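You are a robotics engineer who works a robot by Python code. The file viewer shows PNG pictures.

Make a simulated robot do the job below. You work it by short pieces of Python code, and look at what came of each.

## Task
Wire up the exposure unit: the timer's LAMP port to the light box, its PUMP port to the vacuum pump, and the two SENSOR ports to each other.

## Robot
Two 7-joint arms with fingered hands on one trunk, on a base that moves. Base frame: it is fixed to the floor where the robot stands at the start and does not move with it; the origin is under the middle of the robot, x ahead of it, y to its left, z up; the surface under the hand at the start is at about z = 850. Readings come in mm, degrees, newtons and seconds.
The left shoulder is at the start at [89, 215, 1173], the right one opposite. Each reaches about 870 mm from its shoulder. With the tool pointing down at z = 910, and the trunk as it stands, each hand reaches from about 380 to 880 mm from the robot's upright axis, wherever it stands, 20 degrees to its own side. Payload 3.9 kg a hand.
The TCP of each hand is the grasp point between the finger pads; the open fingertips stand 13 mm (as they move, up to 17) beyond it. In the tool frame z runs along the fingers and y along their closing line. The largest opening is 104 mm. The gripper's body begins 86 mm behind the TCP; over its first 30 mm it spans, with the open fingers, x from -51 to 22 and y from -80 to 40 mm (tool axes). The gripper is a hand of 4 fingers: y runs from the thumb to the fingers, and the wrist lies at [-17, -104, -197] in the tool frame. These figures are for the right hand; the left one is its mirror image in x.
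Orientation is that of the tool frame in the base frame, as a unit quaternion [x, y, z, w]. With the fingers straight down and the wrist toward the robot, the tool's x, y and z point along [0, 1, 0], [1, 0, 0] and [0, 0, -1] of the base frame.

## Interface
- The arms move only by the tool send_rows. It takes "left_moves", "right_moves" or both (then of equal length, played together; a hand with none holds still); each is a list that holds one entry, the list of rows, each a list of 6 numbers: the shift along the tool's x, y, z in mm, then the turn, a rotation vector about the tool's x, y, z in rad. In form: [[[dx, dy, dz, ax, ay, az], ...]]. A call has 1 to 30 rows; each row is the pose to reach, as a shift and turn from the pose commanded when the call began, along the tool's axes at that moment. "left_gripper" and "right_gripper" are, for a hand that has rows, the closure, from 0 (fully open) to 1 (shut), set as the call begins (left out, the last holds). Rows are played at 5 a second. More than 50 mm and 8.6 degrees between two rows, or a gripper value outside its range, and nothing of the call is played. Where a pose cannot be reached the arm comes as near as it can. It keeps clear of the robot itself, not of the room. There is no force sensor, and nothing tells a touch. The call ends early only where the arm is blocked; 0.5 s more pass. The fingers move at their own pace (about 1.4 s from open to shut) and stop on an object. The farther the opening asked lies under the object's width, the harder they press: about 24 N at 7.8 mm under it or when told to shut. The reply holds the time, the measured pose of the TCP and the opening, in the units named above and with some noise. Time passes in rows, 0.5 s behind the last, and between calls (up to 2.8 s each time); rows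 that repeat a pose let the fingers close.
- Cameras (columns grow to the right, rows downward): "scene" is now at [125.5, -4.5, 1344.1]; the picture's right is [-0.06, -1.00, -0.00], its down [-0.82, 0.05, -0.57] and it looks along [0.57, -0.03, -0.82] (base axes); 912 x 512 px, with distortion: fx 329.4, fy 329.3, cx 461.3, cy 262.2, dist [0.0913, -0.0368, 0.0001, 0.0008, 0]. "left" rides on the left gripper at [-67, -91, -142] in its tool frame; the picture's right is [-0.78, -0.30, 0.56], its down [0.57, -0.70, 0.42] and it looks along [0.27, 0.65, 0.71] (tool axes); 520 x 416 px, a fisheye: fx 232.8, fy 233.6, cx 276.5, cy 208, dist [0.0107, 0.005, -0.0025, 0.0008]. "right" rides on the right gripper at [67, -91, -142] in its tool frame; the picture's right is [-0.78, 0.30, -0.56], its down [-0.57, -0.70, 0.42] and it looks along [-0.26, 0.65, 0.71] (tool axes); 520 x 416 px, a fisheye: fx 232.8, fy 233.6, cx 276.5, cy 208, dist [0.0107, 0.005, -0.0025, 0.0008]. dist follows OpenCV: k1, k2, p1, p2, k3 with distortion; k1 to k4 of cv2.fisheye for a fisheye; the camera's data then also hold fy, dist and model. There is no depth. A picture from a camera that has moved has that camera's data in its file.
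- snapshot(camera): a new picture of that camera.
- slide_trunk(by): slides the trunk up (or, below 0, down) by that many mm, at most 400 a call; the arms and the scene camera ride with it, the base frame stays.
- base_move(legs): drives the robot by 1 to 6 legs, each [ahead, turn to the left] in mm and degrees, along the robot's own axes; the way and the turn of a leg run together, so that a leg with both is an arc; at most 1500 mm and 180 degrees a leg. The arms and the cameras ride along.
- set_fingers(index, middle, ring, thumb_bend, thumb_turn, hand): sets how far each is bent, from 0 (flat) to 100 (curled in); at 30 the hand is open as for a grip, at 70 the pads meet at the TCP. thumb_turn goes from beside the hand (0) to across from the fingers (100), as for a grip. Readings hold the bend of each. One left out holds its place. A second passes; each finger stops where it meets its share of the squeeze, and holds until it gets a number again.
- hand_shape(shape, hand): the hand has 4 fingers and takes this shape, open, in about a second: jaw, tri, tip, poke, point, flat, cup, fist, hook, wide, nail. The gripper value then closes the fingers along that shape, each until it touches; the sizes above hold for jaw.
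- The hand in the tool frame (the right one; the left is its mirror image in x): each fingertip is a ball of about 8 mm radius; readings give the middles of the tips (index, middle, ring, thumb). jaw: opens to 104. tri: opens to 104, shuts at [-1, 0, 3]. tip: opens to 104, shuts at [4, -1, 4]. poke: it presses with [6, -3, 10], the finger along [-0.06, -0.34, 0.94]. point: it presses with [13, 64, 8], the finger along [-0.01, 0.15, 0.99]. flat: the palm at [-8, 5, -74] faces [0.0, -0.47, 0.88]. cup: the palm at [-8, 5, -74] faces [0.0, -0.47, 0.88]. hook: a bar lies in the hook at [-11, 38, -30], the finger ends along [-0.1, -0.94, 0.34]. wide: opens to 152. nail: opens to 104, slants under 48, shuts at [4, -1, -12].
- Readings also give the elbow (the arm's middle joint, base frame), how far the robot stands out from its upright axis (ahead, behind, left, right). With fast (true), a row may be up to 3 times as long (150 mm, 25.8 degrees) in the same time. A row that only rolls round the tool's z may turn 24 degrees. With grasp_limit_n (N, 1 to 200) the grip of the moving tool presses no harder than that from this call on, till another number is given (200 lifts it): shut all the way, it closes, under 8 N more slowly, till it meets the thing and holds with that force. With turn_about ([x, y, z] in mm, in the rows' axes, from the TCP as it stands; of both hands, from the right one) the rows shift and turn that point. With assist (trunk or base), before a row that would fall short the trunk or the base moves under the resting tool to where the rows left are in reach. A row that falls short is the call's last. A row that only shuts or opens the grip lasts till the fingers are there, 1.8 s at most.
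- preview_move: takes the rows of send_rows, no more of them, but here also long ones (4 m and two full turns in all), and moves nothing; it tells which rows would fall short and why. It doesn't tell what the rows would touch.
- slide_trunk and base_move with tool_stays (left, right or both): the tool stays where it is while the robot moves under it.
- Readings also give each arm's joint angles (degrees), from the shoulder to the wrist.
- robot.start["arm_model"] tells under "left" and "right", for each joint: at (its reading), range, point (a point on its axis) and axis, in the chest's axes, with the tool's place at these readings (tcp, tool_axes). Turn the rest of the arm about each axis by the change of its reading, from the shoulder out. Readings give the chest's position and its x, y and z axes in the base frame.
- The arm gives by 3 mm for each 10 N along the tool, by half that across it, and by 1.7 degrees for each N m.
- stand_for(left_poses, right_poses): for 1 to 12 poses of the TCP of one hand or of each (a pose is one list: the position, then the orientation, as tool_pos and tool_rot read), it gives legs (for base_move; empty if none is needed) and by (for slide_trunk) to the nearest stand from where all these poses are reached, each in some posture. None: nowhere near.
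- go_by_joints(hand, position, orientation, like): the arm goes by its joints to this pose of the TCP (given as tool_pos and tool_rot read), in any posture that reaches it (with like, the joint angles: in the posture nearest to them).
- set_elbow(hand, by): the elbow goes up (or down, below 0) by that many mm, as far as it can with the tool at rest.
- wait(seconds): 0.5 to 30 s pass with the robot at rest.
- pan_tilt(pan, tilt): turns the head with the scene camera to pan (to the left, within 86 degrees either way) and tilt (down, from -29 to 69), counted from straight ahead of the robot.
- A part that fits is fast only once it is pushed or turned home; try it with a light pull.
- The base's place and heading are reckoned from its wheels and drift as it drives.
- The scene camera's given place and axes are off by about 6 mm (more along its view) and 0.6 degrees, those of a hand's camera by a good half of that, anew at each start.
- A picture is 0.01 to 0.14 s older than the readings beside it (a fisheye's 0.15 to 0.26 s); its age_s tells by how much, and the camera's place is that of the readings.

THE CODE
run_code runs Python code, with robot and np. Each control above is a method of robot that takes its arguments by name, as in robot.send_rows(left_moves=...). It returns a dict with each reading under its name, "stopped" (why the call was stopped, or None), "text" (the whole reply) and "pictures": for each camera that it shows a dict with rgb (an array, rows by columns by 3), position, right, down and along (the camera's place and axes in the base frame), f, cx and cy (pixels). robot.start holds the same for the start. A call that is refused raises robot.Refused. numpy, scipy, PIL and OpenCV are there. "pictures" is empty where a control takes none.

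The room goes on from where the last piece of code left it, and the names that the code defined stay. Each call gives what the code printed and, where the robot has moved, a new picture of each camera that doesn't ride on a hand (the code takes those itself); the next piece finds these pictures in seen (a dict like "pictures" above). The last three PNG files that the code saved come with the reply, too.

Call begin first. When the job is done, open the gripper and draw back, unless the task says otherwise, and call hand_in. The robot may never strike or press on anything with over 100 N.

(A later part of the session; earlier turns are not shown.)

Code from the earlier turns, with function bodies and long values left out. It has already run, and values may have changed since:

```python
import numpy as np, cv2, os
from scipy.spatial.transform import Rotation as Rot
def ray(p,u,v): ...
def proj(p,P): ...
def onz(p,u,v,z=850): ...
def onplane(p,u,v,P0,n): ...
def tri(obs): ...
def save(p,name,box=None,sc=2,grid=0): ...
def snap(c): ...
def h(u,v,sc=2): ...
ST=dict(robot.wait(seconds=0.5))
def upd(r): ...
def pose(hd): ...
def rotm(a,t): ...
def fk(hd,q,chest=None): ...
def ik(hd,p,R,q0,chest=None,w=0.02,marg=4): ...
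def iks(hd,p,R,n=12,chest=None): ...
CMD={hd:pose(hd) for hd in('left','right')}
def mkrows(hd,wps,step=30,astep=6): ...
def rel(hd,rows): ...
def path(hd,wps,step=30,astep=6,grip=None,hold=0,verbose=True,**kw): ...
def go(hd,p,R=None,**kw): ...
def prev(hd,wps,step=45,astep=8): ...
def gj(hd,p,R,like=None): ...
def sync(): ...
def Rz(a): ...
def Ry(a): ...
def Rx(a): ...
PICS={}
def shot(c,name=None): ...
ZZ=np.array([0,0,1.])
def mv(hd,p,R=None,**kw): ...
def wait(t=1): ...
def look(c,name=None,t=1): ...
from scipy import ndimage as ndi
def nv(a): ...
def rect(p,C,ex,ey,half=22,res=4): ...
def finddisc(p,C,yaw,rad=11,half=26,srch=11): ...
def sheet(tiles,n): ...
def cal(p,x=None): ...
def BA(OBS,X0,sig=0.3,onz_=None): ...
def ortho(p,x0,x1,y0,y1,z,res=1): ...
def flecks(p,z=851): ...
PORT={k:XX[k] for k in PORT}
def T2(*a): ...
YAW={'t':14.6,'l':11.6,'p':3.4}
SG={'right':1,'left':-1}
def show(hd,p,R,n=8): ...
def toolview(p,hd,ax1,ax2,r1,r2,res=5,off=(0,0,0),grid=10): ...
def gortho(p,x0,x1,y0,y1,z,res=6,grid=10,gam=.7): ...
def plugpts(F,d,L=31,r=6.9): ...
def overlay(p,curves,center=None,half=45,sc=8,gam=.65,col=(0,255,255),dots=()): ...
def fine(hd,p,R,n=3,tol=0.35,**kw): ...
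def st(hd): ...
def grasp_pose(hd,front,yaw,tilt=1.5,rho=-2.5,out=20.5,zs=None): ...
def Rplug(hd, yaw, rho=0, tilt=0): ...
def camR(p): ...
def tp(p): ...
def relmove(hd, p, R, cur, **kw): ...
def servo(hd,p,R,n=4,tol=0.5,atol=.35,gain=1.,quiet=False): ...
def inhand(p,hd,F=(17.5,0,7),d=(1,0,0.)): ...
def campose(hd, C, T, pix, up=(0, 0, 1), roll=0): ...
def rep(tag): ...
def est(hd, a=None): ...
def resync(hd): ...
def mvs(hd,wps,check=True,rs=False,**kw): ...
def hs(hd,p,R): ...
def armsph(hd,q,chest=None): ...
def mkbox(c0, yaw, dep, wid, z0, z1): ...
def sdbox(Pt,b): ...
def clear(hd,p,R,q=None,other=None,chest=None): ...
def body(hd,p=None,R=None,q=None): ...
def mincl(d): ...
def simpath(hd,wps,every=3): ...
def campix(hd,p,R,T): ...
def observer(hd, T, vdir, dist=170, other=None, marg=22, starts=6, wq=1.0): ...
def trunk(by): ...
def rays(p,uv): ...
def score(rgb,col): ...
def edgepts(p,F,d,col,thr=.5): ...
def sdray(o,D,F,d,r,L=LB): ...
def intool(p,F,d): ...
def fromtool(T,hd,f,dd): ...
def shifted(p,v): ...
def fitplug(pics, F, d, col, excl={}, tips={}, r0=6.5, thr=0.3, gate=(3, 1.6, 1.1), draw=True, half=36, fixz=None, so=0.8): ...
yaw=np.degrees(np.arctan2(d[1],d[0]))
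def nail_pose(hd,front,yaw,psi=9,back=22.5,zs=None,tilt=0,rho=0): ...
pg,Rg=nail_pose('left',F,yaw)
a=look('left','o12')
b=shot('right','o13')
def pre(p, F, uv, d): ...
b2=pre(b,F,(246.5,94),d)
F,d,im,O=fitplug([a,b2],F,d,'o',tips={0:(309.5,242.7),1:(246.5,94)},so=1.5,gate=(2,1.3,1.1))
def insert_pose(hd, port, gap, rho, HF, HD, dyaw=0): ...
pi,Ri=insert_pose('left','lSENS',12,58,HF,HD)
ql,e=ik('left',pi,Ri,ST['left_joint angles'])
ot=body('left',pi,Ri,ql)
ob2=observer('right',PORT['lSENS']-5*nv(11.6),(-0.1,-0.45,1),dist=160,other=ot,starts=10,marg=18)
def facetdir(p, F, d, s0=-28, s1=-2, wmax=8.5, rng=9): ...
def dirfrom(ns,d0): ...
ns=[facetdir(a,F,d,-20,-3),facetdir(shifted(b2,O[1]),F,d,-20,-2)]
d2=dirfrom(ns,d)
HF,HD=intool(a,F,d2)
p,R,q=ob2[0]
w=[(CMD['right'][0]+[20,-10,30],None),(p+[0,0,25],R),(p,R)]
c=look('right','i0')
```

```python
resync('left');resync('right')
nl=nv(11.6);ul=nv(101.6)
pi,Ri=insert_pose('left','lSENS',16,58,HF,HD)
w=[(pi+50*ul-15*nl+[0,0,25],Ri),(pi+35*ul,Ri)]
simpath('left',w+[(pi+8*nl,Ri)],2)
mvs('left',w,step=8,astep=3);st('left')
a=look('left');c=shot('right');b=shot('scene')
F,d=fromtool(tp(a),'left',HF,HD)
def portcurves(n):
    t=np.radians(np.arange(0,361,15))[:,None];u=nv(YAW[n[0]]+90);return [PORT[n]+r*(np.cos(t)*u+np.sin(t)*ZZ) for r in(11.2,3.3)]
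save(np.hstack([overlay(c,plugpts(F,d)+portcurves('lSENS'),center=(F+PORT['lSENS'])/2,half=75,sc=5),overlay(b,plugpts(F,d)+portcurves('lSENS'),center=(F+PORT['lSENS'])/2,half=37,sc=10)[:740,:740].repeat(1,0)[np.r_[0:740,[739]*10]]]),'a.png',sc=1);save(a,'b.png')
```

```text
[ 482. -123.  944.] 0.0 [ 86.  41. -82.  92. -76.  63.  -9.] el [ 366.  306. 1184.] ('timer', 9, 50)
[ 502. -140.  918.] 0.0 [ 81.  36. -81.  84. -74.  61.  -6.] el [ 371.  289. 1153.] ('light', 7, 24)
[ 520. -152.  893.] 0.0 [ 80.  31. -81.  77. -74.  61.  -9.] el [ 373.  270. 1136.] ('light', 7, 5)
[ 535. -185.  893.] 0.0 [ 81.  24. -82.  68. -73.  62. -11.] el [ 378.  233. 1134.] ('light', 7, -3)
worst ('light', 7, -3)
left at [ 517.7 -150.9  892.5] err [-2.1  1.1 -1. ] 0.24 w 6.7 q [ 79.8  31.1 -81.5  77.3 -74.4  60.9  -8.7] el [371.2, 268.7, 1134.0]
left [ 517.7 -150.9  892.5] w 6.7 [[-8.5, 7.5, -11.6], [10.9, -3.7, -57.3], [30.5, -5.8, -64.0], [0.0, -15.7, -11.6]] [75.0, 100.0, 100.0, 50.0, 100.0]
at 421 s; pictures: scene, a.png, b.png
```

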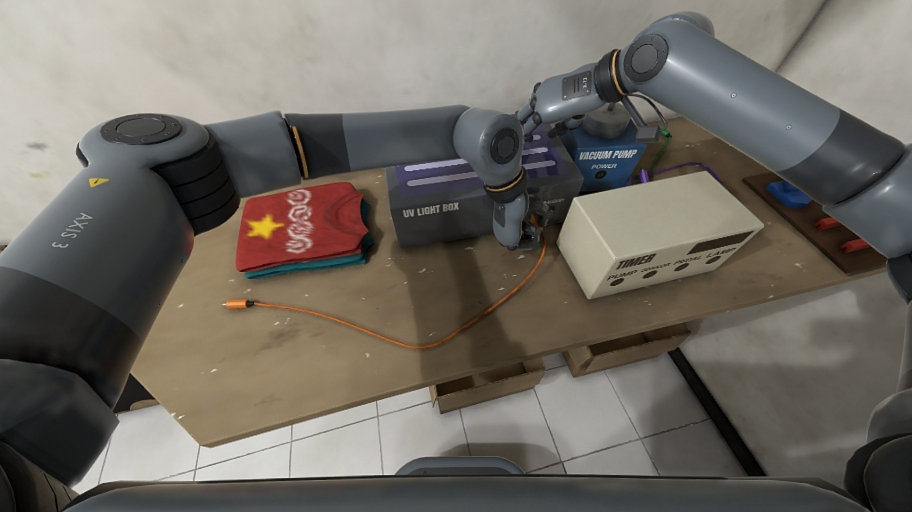

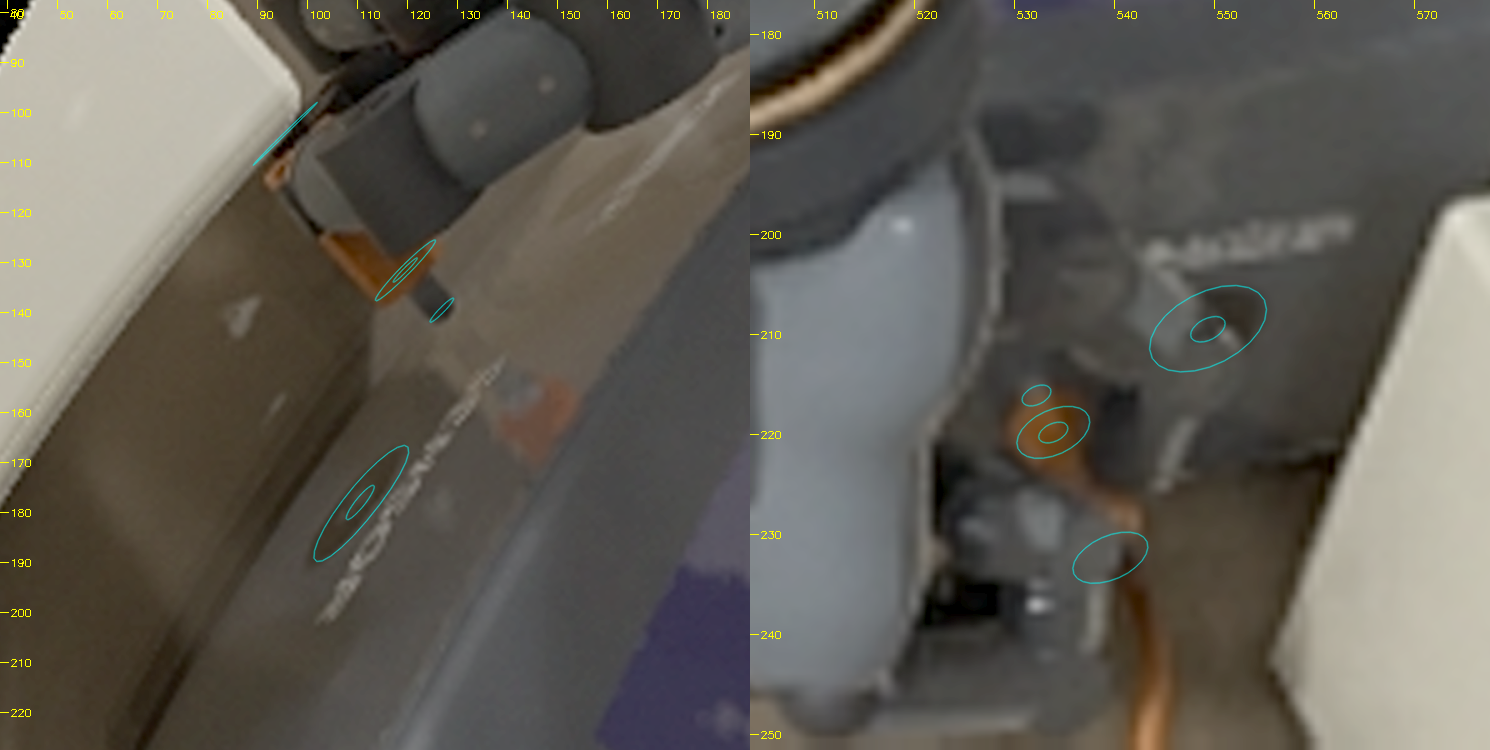

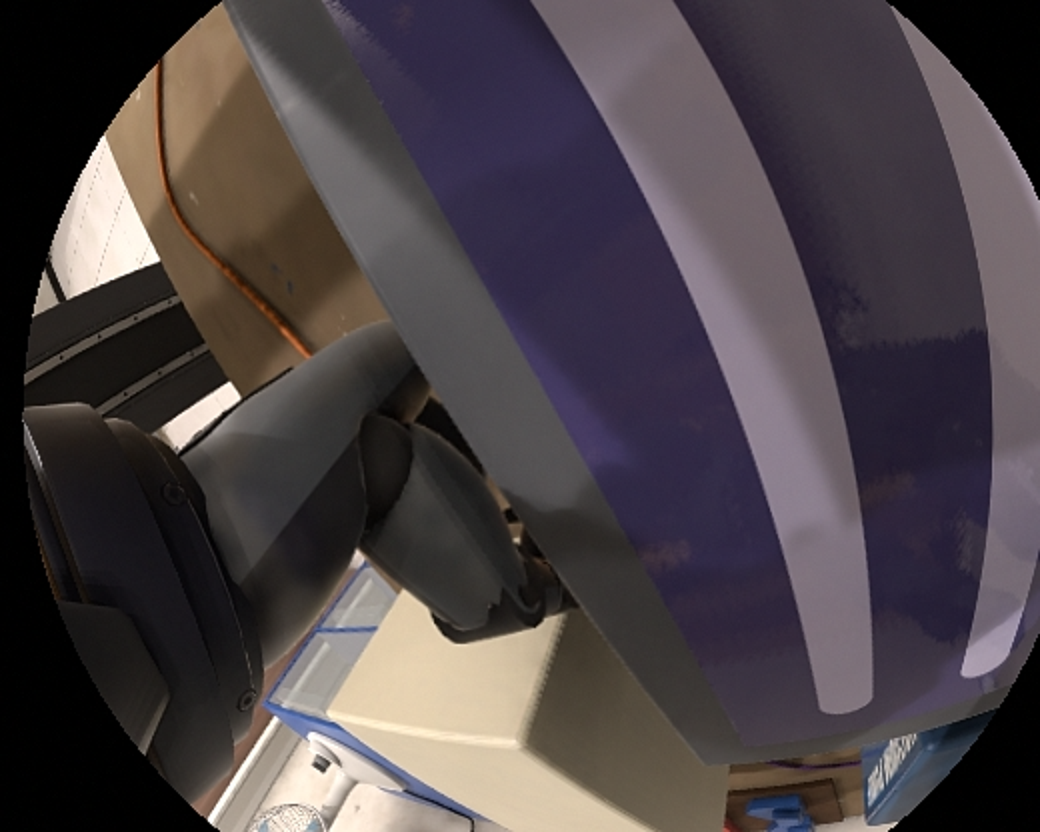

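```python
def pv(p,port,F,d,half=30,sc=12,gam=.55):
    return overlay(p,plugpts(F,d)+portcurves(port),center=PORT[port]-6*nv(YAW[port[0]]),half=half,sc=sc,gam=gam)
def raw(p,C,half=30,sc=12,gam=.55,stretch=True):
    im=overlay(p,[],center=C,half=half,sc=sc,gam=gam).astype(float)
    if stretch: lo,hi=np.percentile(im[30:,50:],[1,97]);im=np.clip((im-lo)/(hi-lo)*235+10,0,255)
    return im.astype(np.uint8)
resync('left')
go('left',pi+35*ul+3.5*nl,Ri,step=3,verbose=False);go('left',pi+15*ul+3.5*nl,Ri,step=4)
c=look('right');save(c,'b.png',(30,60,230,260),5)
go('left',pi+3.5*nl,Ri,step=3);st('left')
a=look('left');c=shot('right','i1');F,d=fromtool(tp(a),'left',HF,HD);print(F-PORT['lSENS'])
save(np.hstack([pv(c,'lSENS',F,d),raw(c,PORT['lSENS']-6*nl)]),'a.png',sc=1)
```

```text
left at [ 526.5 -172.4  894.4] err [-0.7 -1.5  0.9] 0.25 w 6.6 q [ 80.6  27.  -81.   72.  -73.6  61.5  -9.8] el [378.7, 250.9, 1135.6]
left at [ 531.  -185.9  895. ] err [ 0.7 -0.4  1.5] 0.25 w 6.9 q [ 81.2  24.  -81.   68.6 -73.3  61.7 -10.2] el [377.0, 234.6, 1130.3]
left [ 531.  -185.9  895. ] w 6.9 [[-8.2, 9.2, -11.6], [10.9, -3.7, -57.3], [30.5, -5.8, -64.0], [-0.1, -15.1, -12.8]] [75.0, 100.0, 100.0, 50.0, 100.0]
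[-11.8  -3.9   1.6]
at 427 s; pictures: scene, b.png, a.png
```

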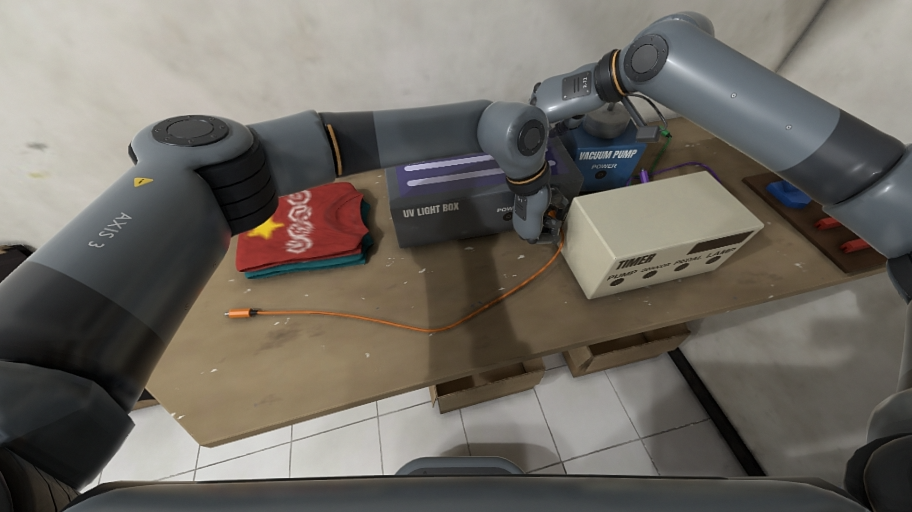

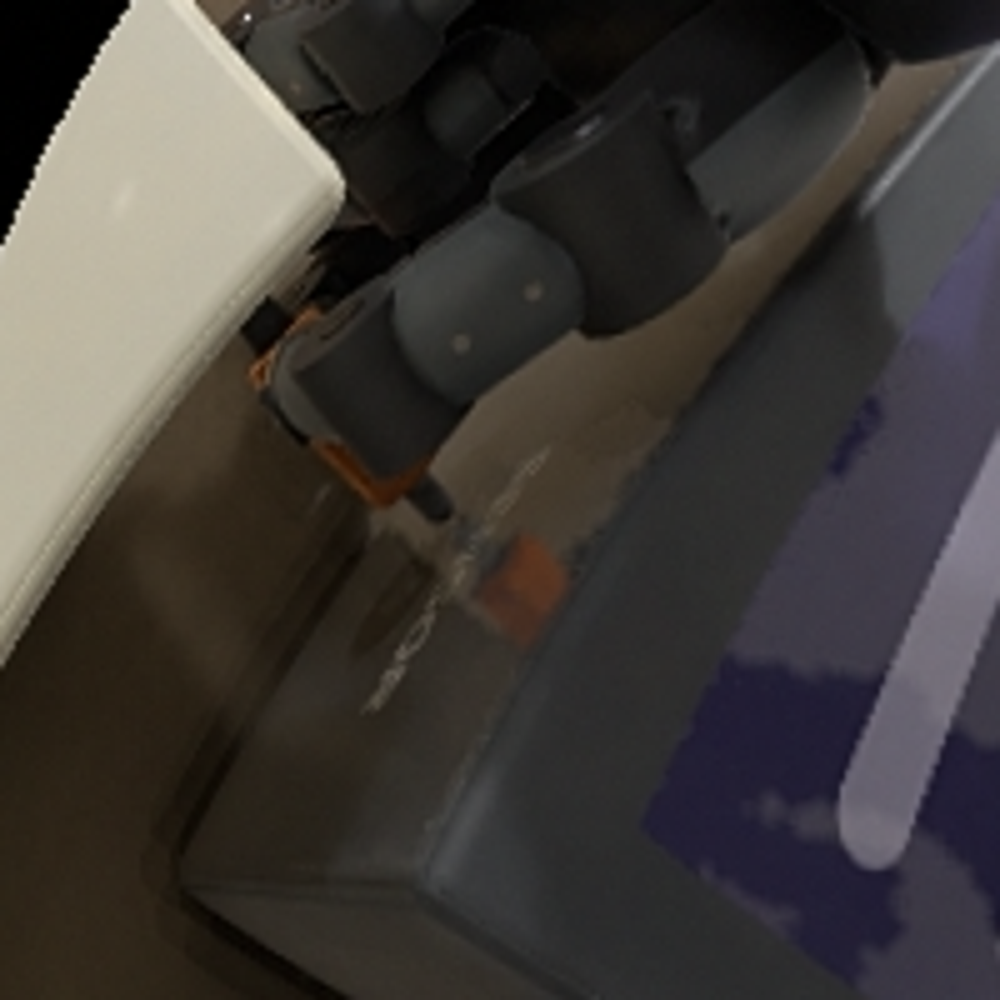

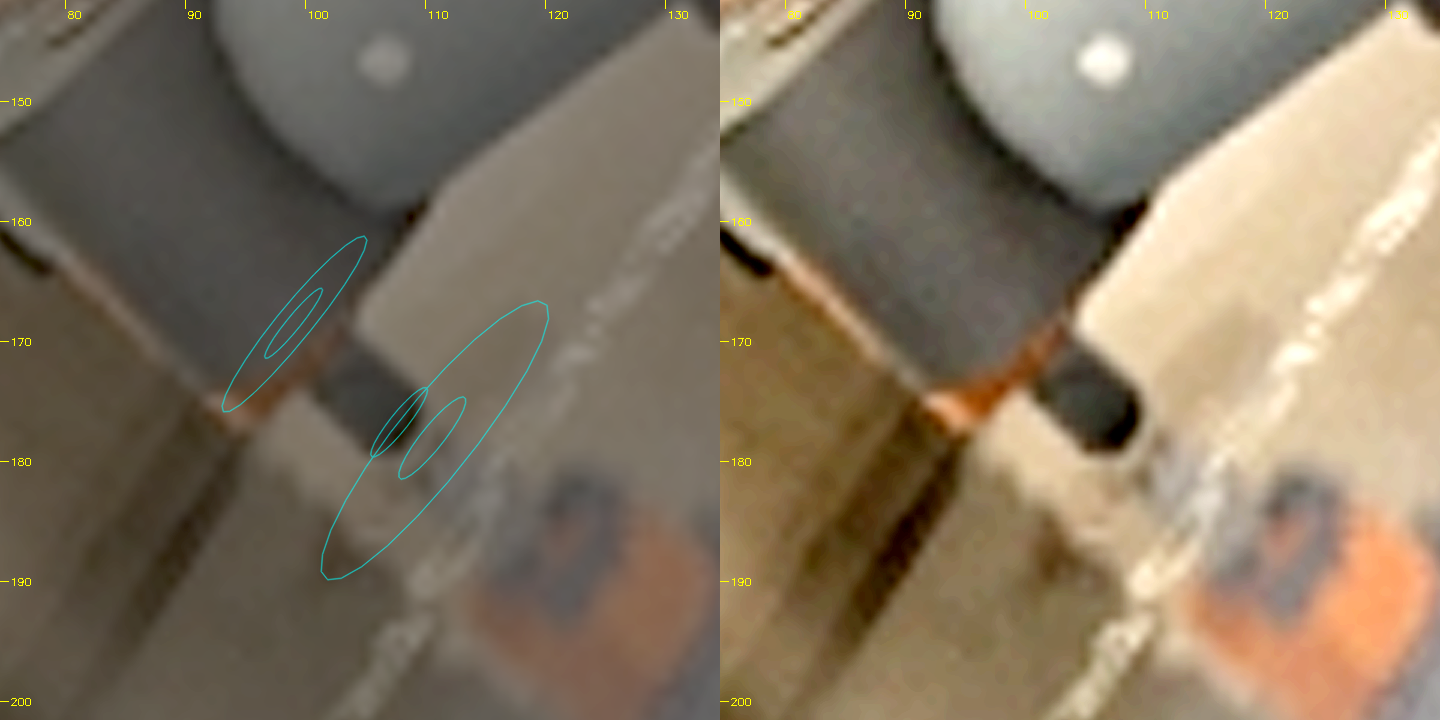

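```python
def faceref(p,port,half=45):
    q=cal(p);uv,sc,rad,rms,im,Q=finddisc(q,PORT[port],YAW[port[0]]);n=nv(YAW[port[0]])
    im,g=rect(q,Q,np.cross(n,ZZ),-ZZ,half,3);print(port,'ref',round(rad,1),round(rms,2),Q-PORT[port]);return im
REF={'lSENS':faceref(PICS['l3'],'lSENS'),'lPOW':faceref(PICS['o2'],'lPOW'),'tPUMP':faceref(PICS['r8'],'tPUMP'),'tSENS':faceref(PICS['r7'],'tSENS'),'tLAMP':faceref(PICS['r7'],'tLAMP'),'pPOW':faceref(PICS['l2'],'pPOW')}
save(sheet(list(REF.values()),6),'c.png',sc=1)
def regport(p,port,box=(-30,30,12,32),srch=5,mask=None):
    # find the socket's pixel by the label above it; returns the picture with its camera shifted to agree
    q=cal(p);n=nv(YAW[port[0]]);ex=np.cross(n,ZZ);C=PORT[port];c=proj(q,C);hf=int(50*q['f']/np.linalg.norm(C-q['position']));sc=4
    g=np.arange(-hf,hf,1/sc);U,V=np.meshgrid(c[0]+g,c[1]+g);D=rays(q,np.c_[U.ravel(),V.ravel()]);Q=q['position']+D*(((C-q['position'])@n)/(D@n))[:,None]-C
    X=(Q@ex).reshape(U.shape);Z=Q[:,2].reshape(U.shape);m=(X>box[0])&(X<box[1])&(Z>box[2])&(Z<box[3])
    T=cv2.remap(REF[port].astype(np.float32).mean(2),((X+45)*3).astype(np.float32),((45-Z)*3).astype(np.float32),cv2.INTER_LINEAR,borderMode=cv2.BORDER_REPLICATE)
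    I=cv2.remap(p['rgb'].astype(np.float32).mean(2),U.astype(np.float32),V.astype(np.float32),cv2.INTER_CUBIC)
    bp=lambda A,s:ndi.gaussian_filter(A,s)-ndi.gaussian_filter(A,8)
    T=bp(T,2.2);I=bp(I,1);I=np.clip(I,-15,25)
    if mask is not None: m&=mask(U,V)
    T=np.where(m,T-T[m].mean(),0).astype(np.float32);k=srch*sc
    cc=cv2.matchTemplate(np.pad(I,k).astype(np.float32),T,cv2.TM_CCORR);i,j=np.unravel_index(cc.argmax(),cc.shape)
    sub=lambda a,b,c_:(a-c_)/(2*(a-2*b+c_))
    di=sub(*cc[i-1:i+2,j]) if 0<i<2*k else 0;dj=sub(*cc[i,j-1:j+2]) if 0<j<2*k else 0
    sh=np.array([j+dj-k,i+di-k])/sc;Is=np.roll(I,(k-i,k-j),(0,1));ncc=(T*Is)[m].sum()/np.sqrt((T[m]**2).sum()*((Is[m]-Is[m].mean())**2).sum())
    o,dr=ray(q,*(c+sh));v=C-o
    with np.printoptions(precision=2): print('port px',c+sh,'shift',sh,'ncc',round(float(ncc),2))
    return shifted(p,v-(v@dr)*dr)
i0=regport(PICS['i0'],'lSENS');i1=regport(PICS['i1'],'lSENS')
ob=observer('right',PORT['lSENS']-5*nl,(0.0,-1,0.6),dist=190,starts=8,marg=16)
p,R,q=ob[0];w=[(CMD['right'][0]+[0,-10,30],None),(p+[0,0,15],R),(p,R)];simpath('right',w)
save(np.hstack([pv(i0,'lSENS',F,d),pv(i1,'lSENS',F,d)]),'a.png',sc=1)
```

```text
lSENS ref 11.1 0.2 [-0.1  0.6 -0.5]
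lPOW ref 11.1 0.13 [ 0.  -0.1 -0.3]
tPUMP ref 11.0 0.18 [-0.3  1.3 -0.8]
tSENS ref 11.0 0.16 [ 0.  -0.   0.4]
tLAMP ref 11.1 0.18 [ 0.1 -0.4  0.3]
pPOW ref 11.0 0.33 [ 0.  -0.6 -0.7]
port px [108.97 179.15] shift [-1.54  1.19] ncc 0.82
port px [109.04 179.09] shift [-1.46  1.11] ncc 0.72
6.6 [  39.   66.  -27.   96.  122.  -56. -120.] tcp [ 654. -194.  991.] uv [199. 113.] dist 211 [-0.   -0.84  0.54] ('timer', 11, 14)
6.6 [  30.   46.   -6.   99.   99.  -71. -115.] tcp [ 655. -194.  993.] uv [205. 108.] dist 211 [-0.   -0.84  0.54] ('timer', 11, 14)
6.6 [  35.   66.  -25.  102.  116.  -51. -124.] tcp [ 656. -195.  996.] uv [220.  97.] dist 211 [-0.   -0.84  0.54] ('timer', 11, 14)
[ 673. -157. 1003.] 0.0 [ 51.  59. -36. 100.  90. -58. -61.] el [ 277. -431. 1097.] ('other', 4, 23)
[ 666. -175. 1013.] 0.0 [ 41.  56. -21. 101.  94. -62. -81.] el [ 257. -433. 1059.] ('cyl', 8, 23)
[ 654. -194. 1006.] 0.0 [  32.   49.   -7.   97.  102.  -71. -112.] el [ 238. -422. 1014.] ('cyl', 8, 16)
[ 654. -194.  991.] 0.0 [  31.   48.   -8.   97.  101.  -71. -113.] el [ 235. -420. 1008.] ('timer', 11, 14)
worst ('timer', 11, 14)
at 427 s; pictures: c.png, a.png
```

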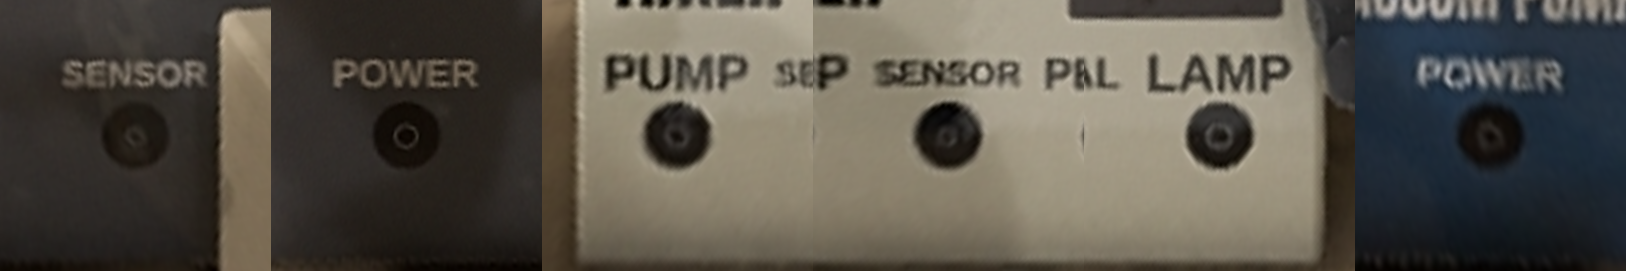

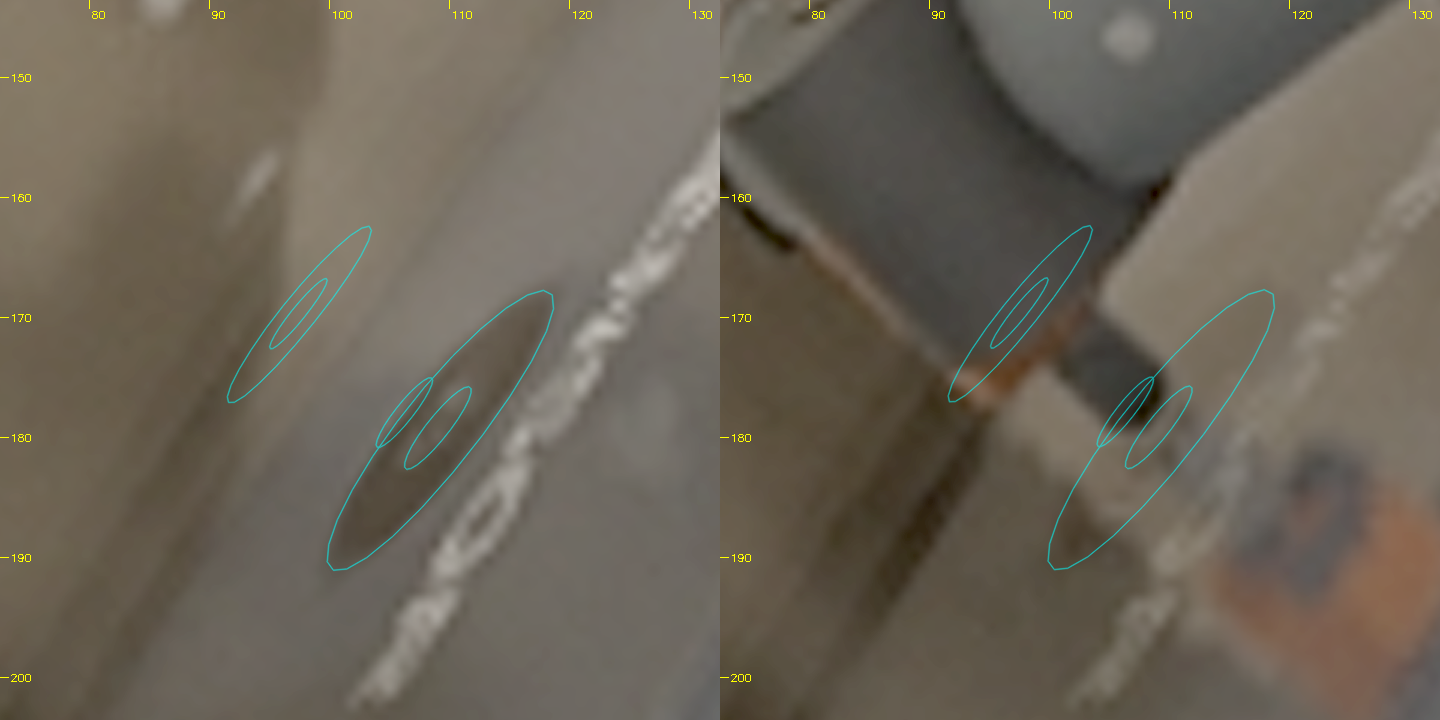

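```python
W_top=(CMD['right'][0].copy(),CMD['right'][1].copy())
mvs('right',[(CMD['right'][0]+[0,-10,30],None),(p+[0,0,20],R),(p+[0,0,5],R)],step=12,astep=4)
c=look('right','i2');i2=regport(c,'lSENS',box=(-26,26,12,32))
save(np.hstack([pv(i2,'lSENS',F,d),raw(i2,PORT['lSENS']-6*nl)]),'a.png',sc=1);save(c,'b.png')
```

```text
right at [ 653.4 -193.6  998.4] err [-0.9  0.3  2. ] 0.06 w 24.8 q [  38.4   64.9  -24.5   97.   119.8  -57.3 -117.9] el [229.8, -459.7, 1078.3]
port px [190.04 122.24] shift [0.95 0.2 ] ncc 0.54
at 431 s; pictures: scene, a.png, b.png
```

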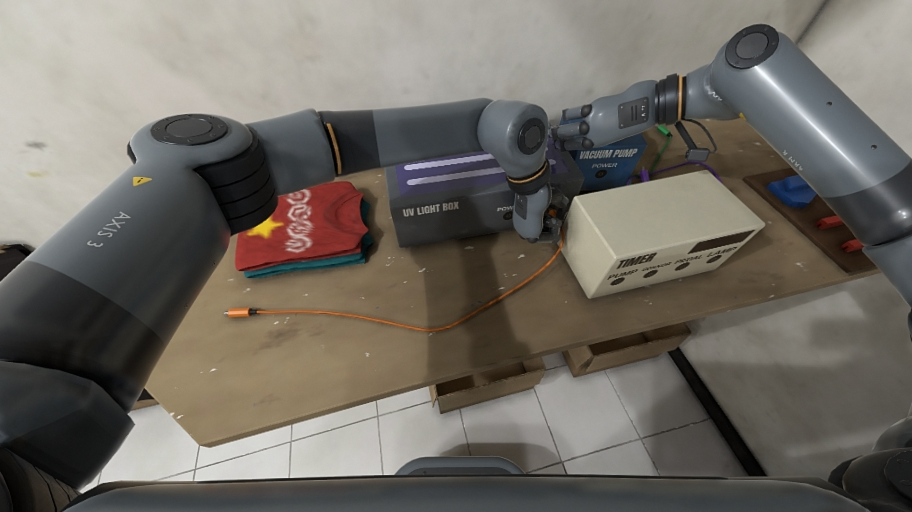

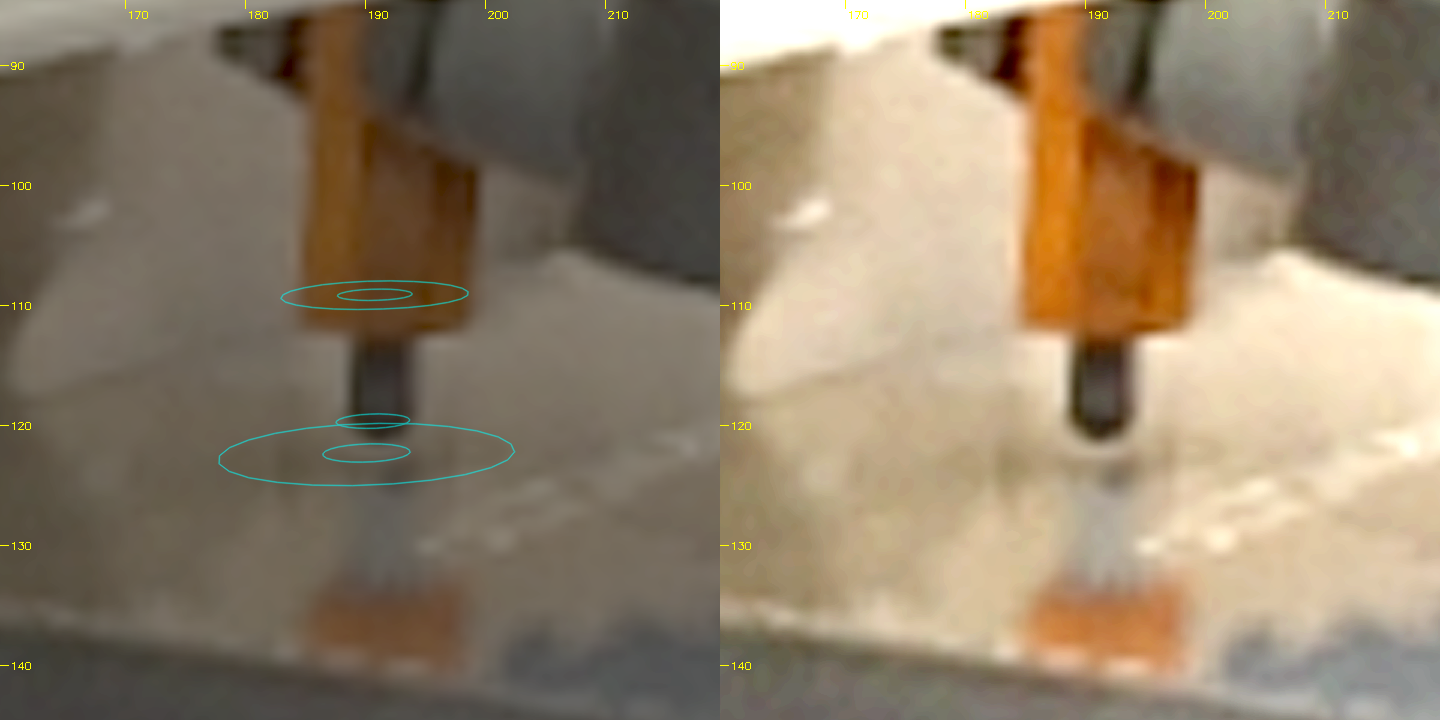

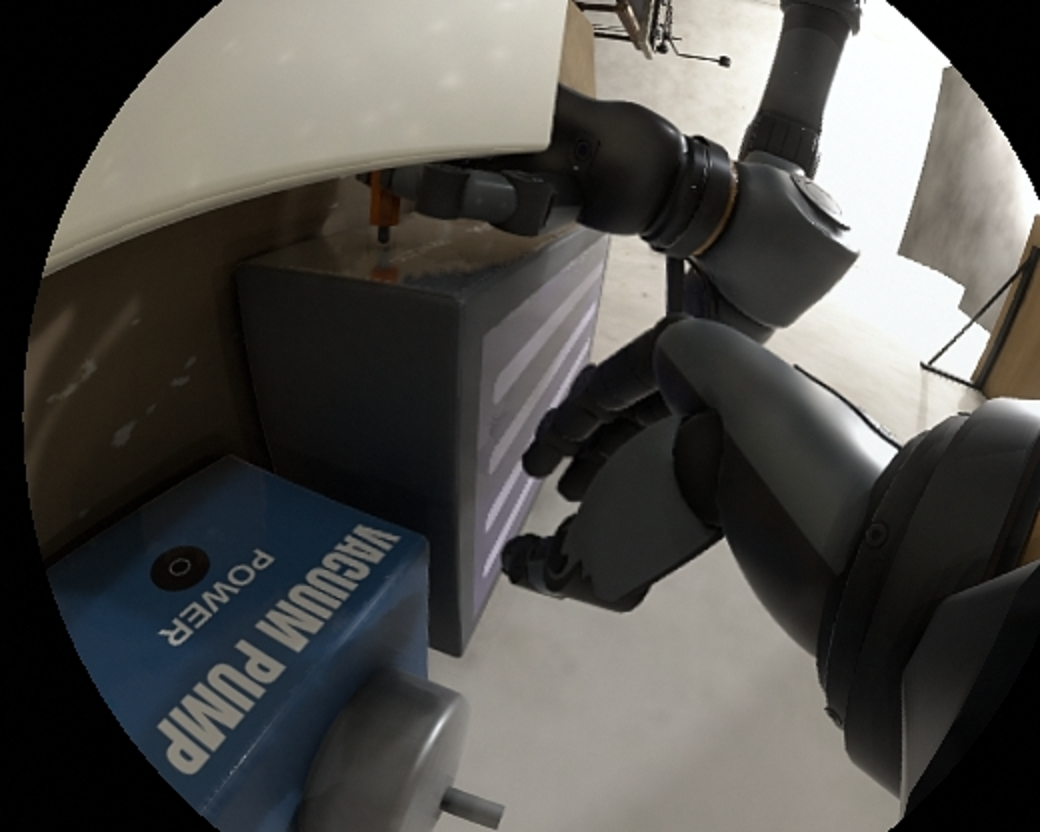

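```python
def step(hd,v,**kw):
    kw.setdefault('step',1.5);go(hd,CMD[hd][0]+np.array(v,float),verbose=False,**kw)
step('left',-1.0*ZZ-0.2*ul);wait(.5)
ims=[];C0=PORT['lSENS']-14*nl
c=look('right',t=.5);ims.append(raw(c,C0,half=36,sc=7))
for k in range(2):
    step('left',2.2*nl,step=.8);c=look('right',t=.5);ims.append(raw(c,C0,half=36,sc=7));st('left');print(pose('left')[0]-CMD['left'][0])
save(np.hstack(ims),'a.png',sc=1)
```

```text
left [ 531.9 -186.1  893.2] w 6.9 [[-8.2, 9.2, -11.6], [10.9, -3.7, -57.3], [30.5, -5.8, -64.0], [-1.4, -14.6, -12.5]] [75.0, 100.0, 100.0, 50.0, 100.0]
[-0.6 -0.8  0.7]
left [ 532.7 -185.9  894.8] w 6.9 [[-8.2, 9.2, -11.6], [10.9, -3.7, -57.3], [30.5, -5.8, -64.0], [-1.4, -14.6, -12.5]] [75.0, 100.0, 100.0, 50.0, 100.0]
[-1.9 -1.   2.3]
at 435 s; pictures: scene, a.png
```

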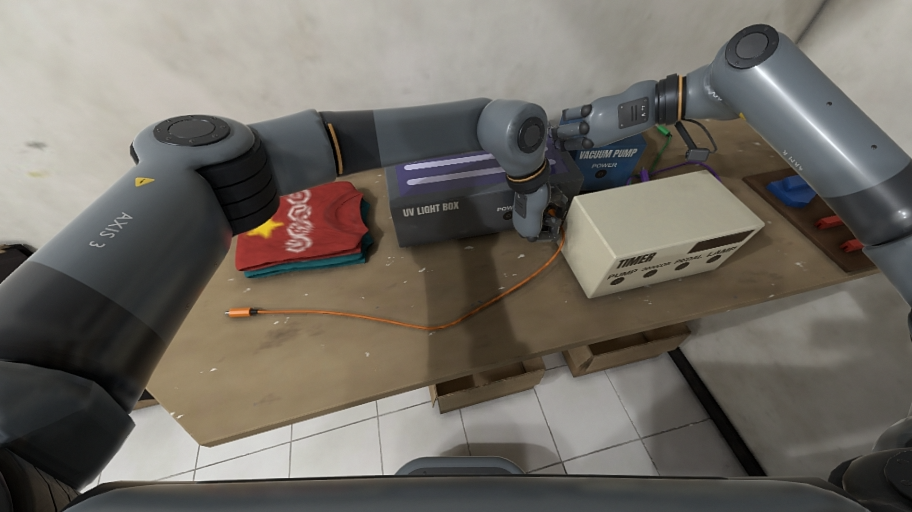

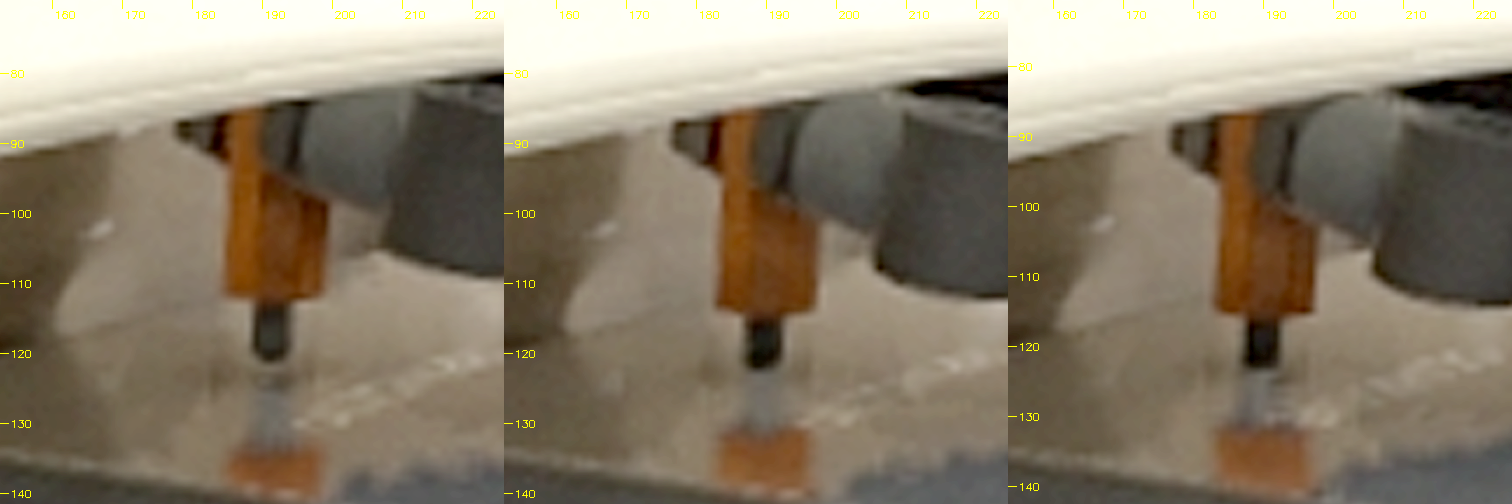

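```python
c=shot('right','i3');a=shot('left','i3l')
g=lambda p,gam=.5:(255*(p['rgb']/255.)**gam).astype(np.uint8)
save(g(c),'a.png',(170,60,340,160),8,10);save(g(a),'b.png',(150,150,340,340),5,10)
```

```text
at 435 s; pictures: a.png, b.png
```

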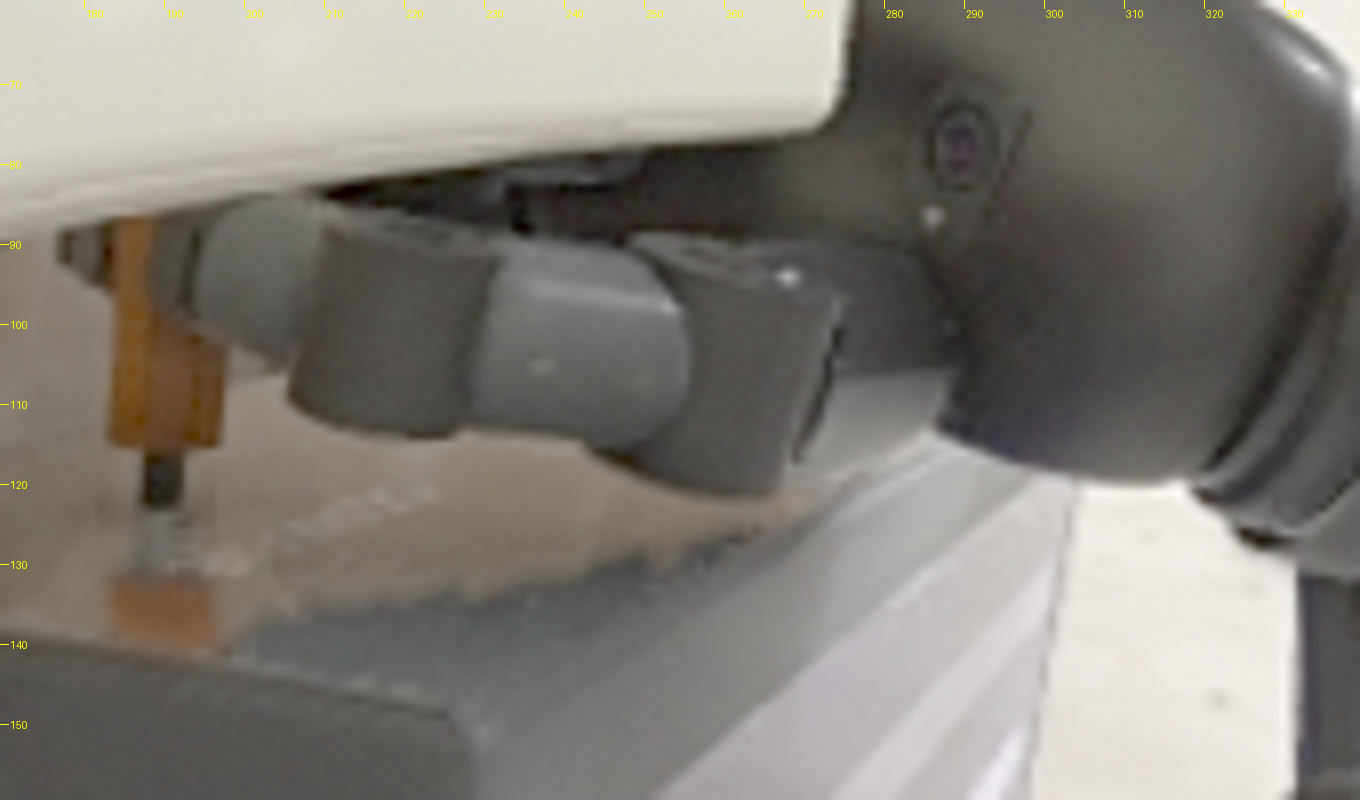

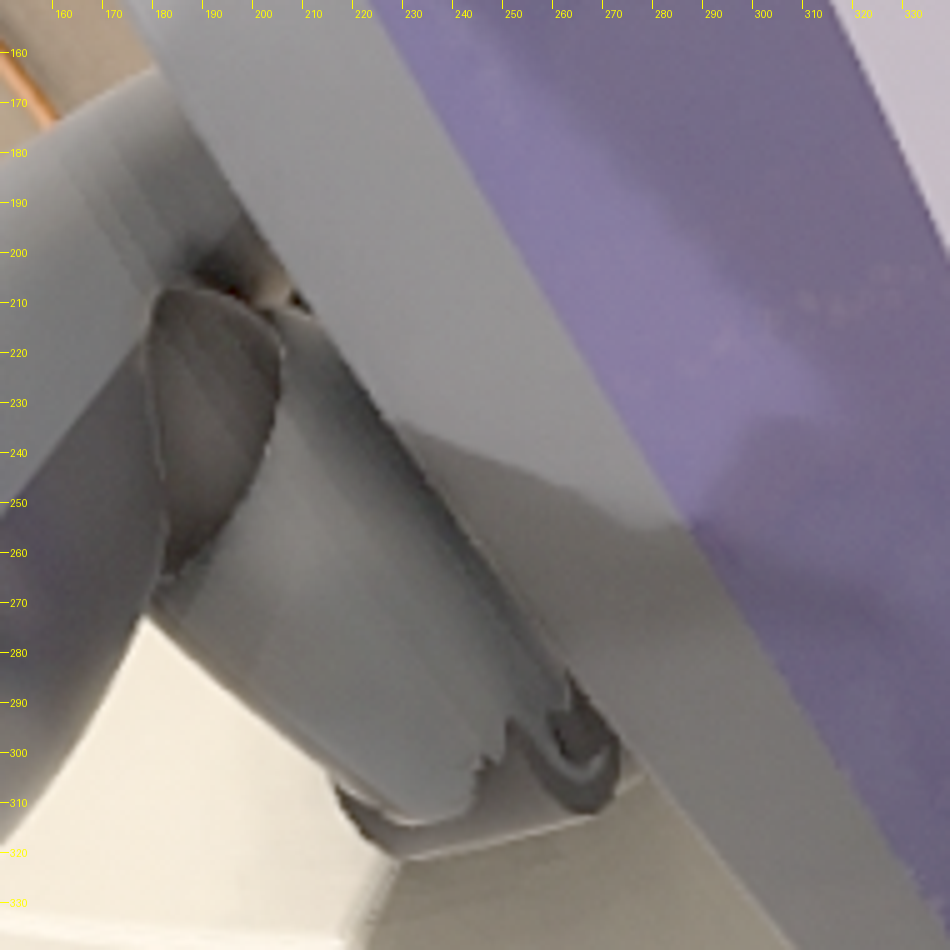

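```python
def lean(hd,port,ang,pivot_back,adv,**kw):
    # lean the hand back by ang about a point pivot_back mm before the socket, then advance
    n=nv(YAW[port[0]]);Pv=PORT[port]-pivot_back*n;Q=rotm(nv(YAW[port[0]]+90),-np.radians(ang));p,R=CMD[hd]
    kw.setdefault('step',.8);go(hd,Pv+Q@(p-Pv)+adv*n,Q@R,verbose=False,astep=.7,**kw)
ims=[]
for ang,pb,adv in[(2.5,8,1.2),(2,20,2.0),(2,28,2.0)]:
    lean('left','lSENS',ang,pb,adv);c=look('right',t=.6);ims.append(raw(c,C0+8*ZZ,half=36,sc=7));st('left');print(pose('left')[0]-CMD['left'][0])
save(np.hstack(ims),'a.png',sc=1);save(g(c),'b.png',(170,60,340,160),8,10)
```

```text
left [ 534.9 -186.3  893.3] w 6.9 [[-8.2, 9.2, -11.6], [10.9, -3.7, -57.3], [30.5, -5.8, -64.0], [0.1, -14.9, -13.3]] [75.0, 100.0, 100.0, 50.0, 100.0]
[-1.2 -1.7  1.9]
left [ 535.4 -186.2  892.8] w 6.9 [[-8.2, 9.2, -11.6], [10.9, -3.7, -57.3], [30.5, -5.8, -64.0], [0.1, -14.9, -13.3]] [75.0, 100.0, 100.0, 50.0, 100.0]
[-2.9 -2.1  1.8]
left [ 535.9 -186.5  891. ] w 6.8 [[-8.2, 9.2, -11.6], [10.9, -3.7, -57.3], [30.5, -5.8, -64.0], [0.1, -14.9, -13.3]] [75.0, 100.0, 100.0, 50.0, 100.0]
[-4.6 -2.8  0.1]
at 440 s; pictures: scene, a.png, b.png
```

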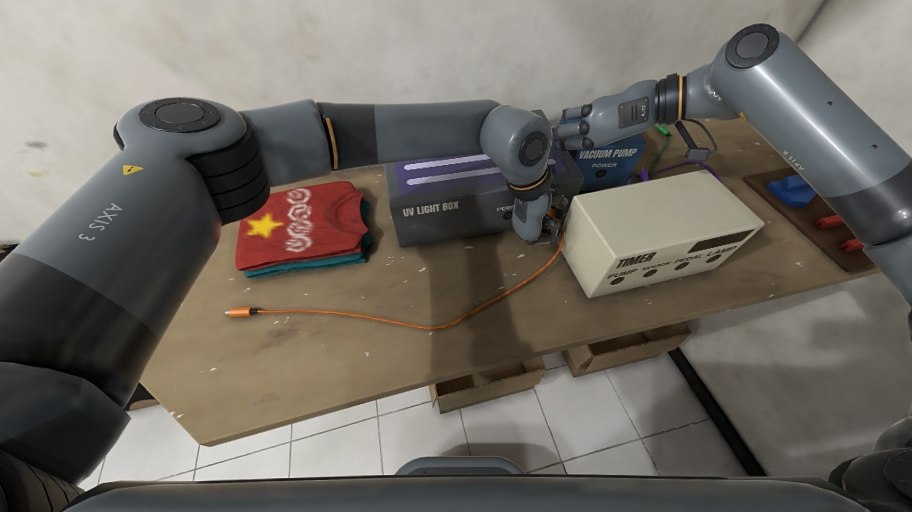

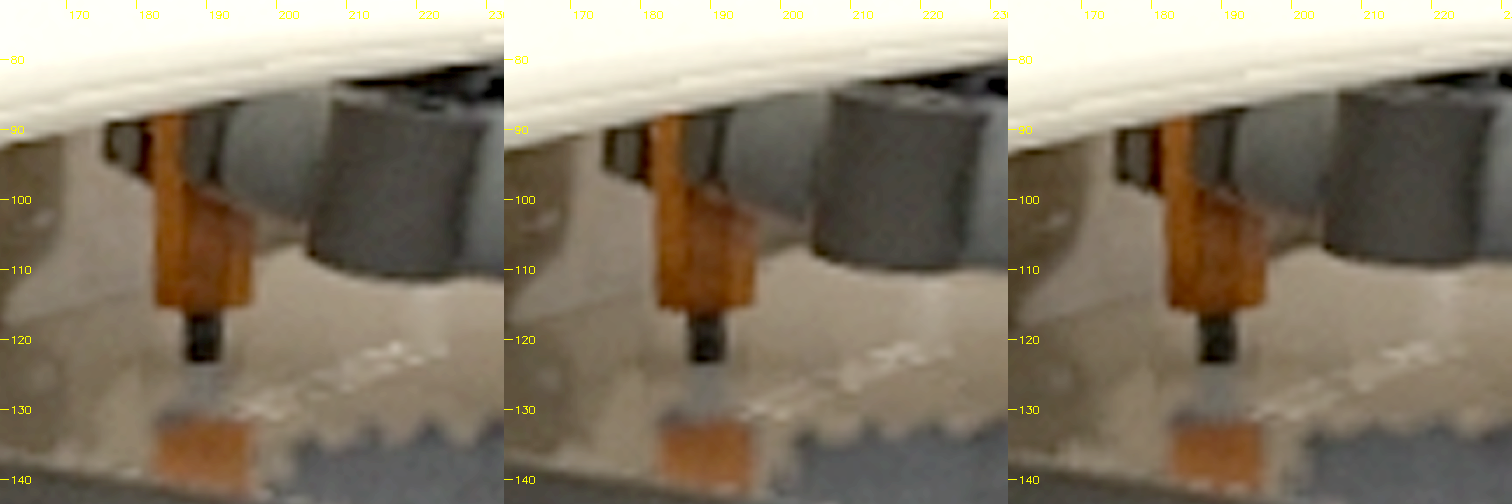

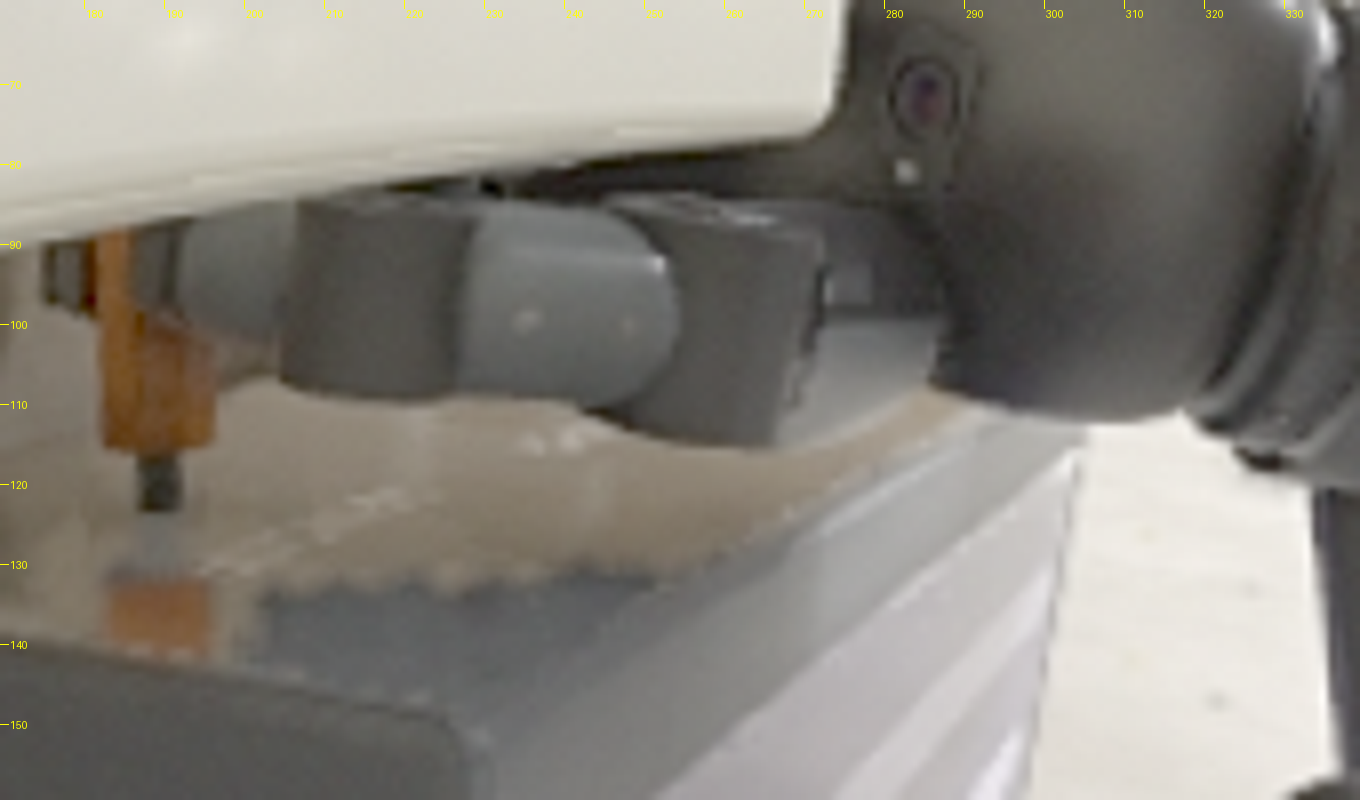

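```python
def dev(hd):
    t,R=est(hd,shot(hd));return t-CMD[hd][0],np.degrees(Rot.from_matrix(R@CMD[hd][1].T).as_rotvec())
print(dev('left'))
step('left',-4.5*nl);wait(.5);print(dev('left'))
c=shot('right');im1=raw(c,C0,half=30,sc=12)
W_side=(CMD['right'][0].copy(),CMD['right'][1].copy())
def toview(Wp): mvs('right',[(CMD['right'][0]+[0,0,22],None),(Wp[0]+[0,0,22],Wp[1]),Wp],step=12,astep=4,verbose=False)
toview(W_top);c=look('right','i4');i4=regport(c,'lSENS',box=(-26,26,12,32))
save(np.hstack([im1,overlay(i4,portcurves('lSENS'),center=PORT['lSENS']-6*nl,half=30,sc=12,gam=.5)]),'a.png',sc=1);save(g(c),'b.png',(20,40,220,240),5,10)
```

```text
(array([-5. , -2.6,  0.9]), array([-0.4,  0.2, -0.2]))
(array([-0.8, -1. ,  1.6]), array([-0.4,  0.2, -0.1]))
port px [107.61 180.36] shift [0.01 1.01] ncc 0.78
at 445 s; pictures: scene, a.png, b.png
```

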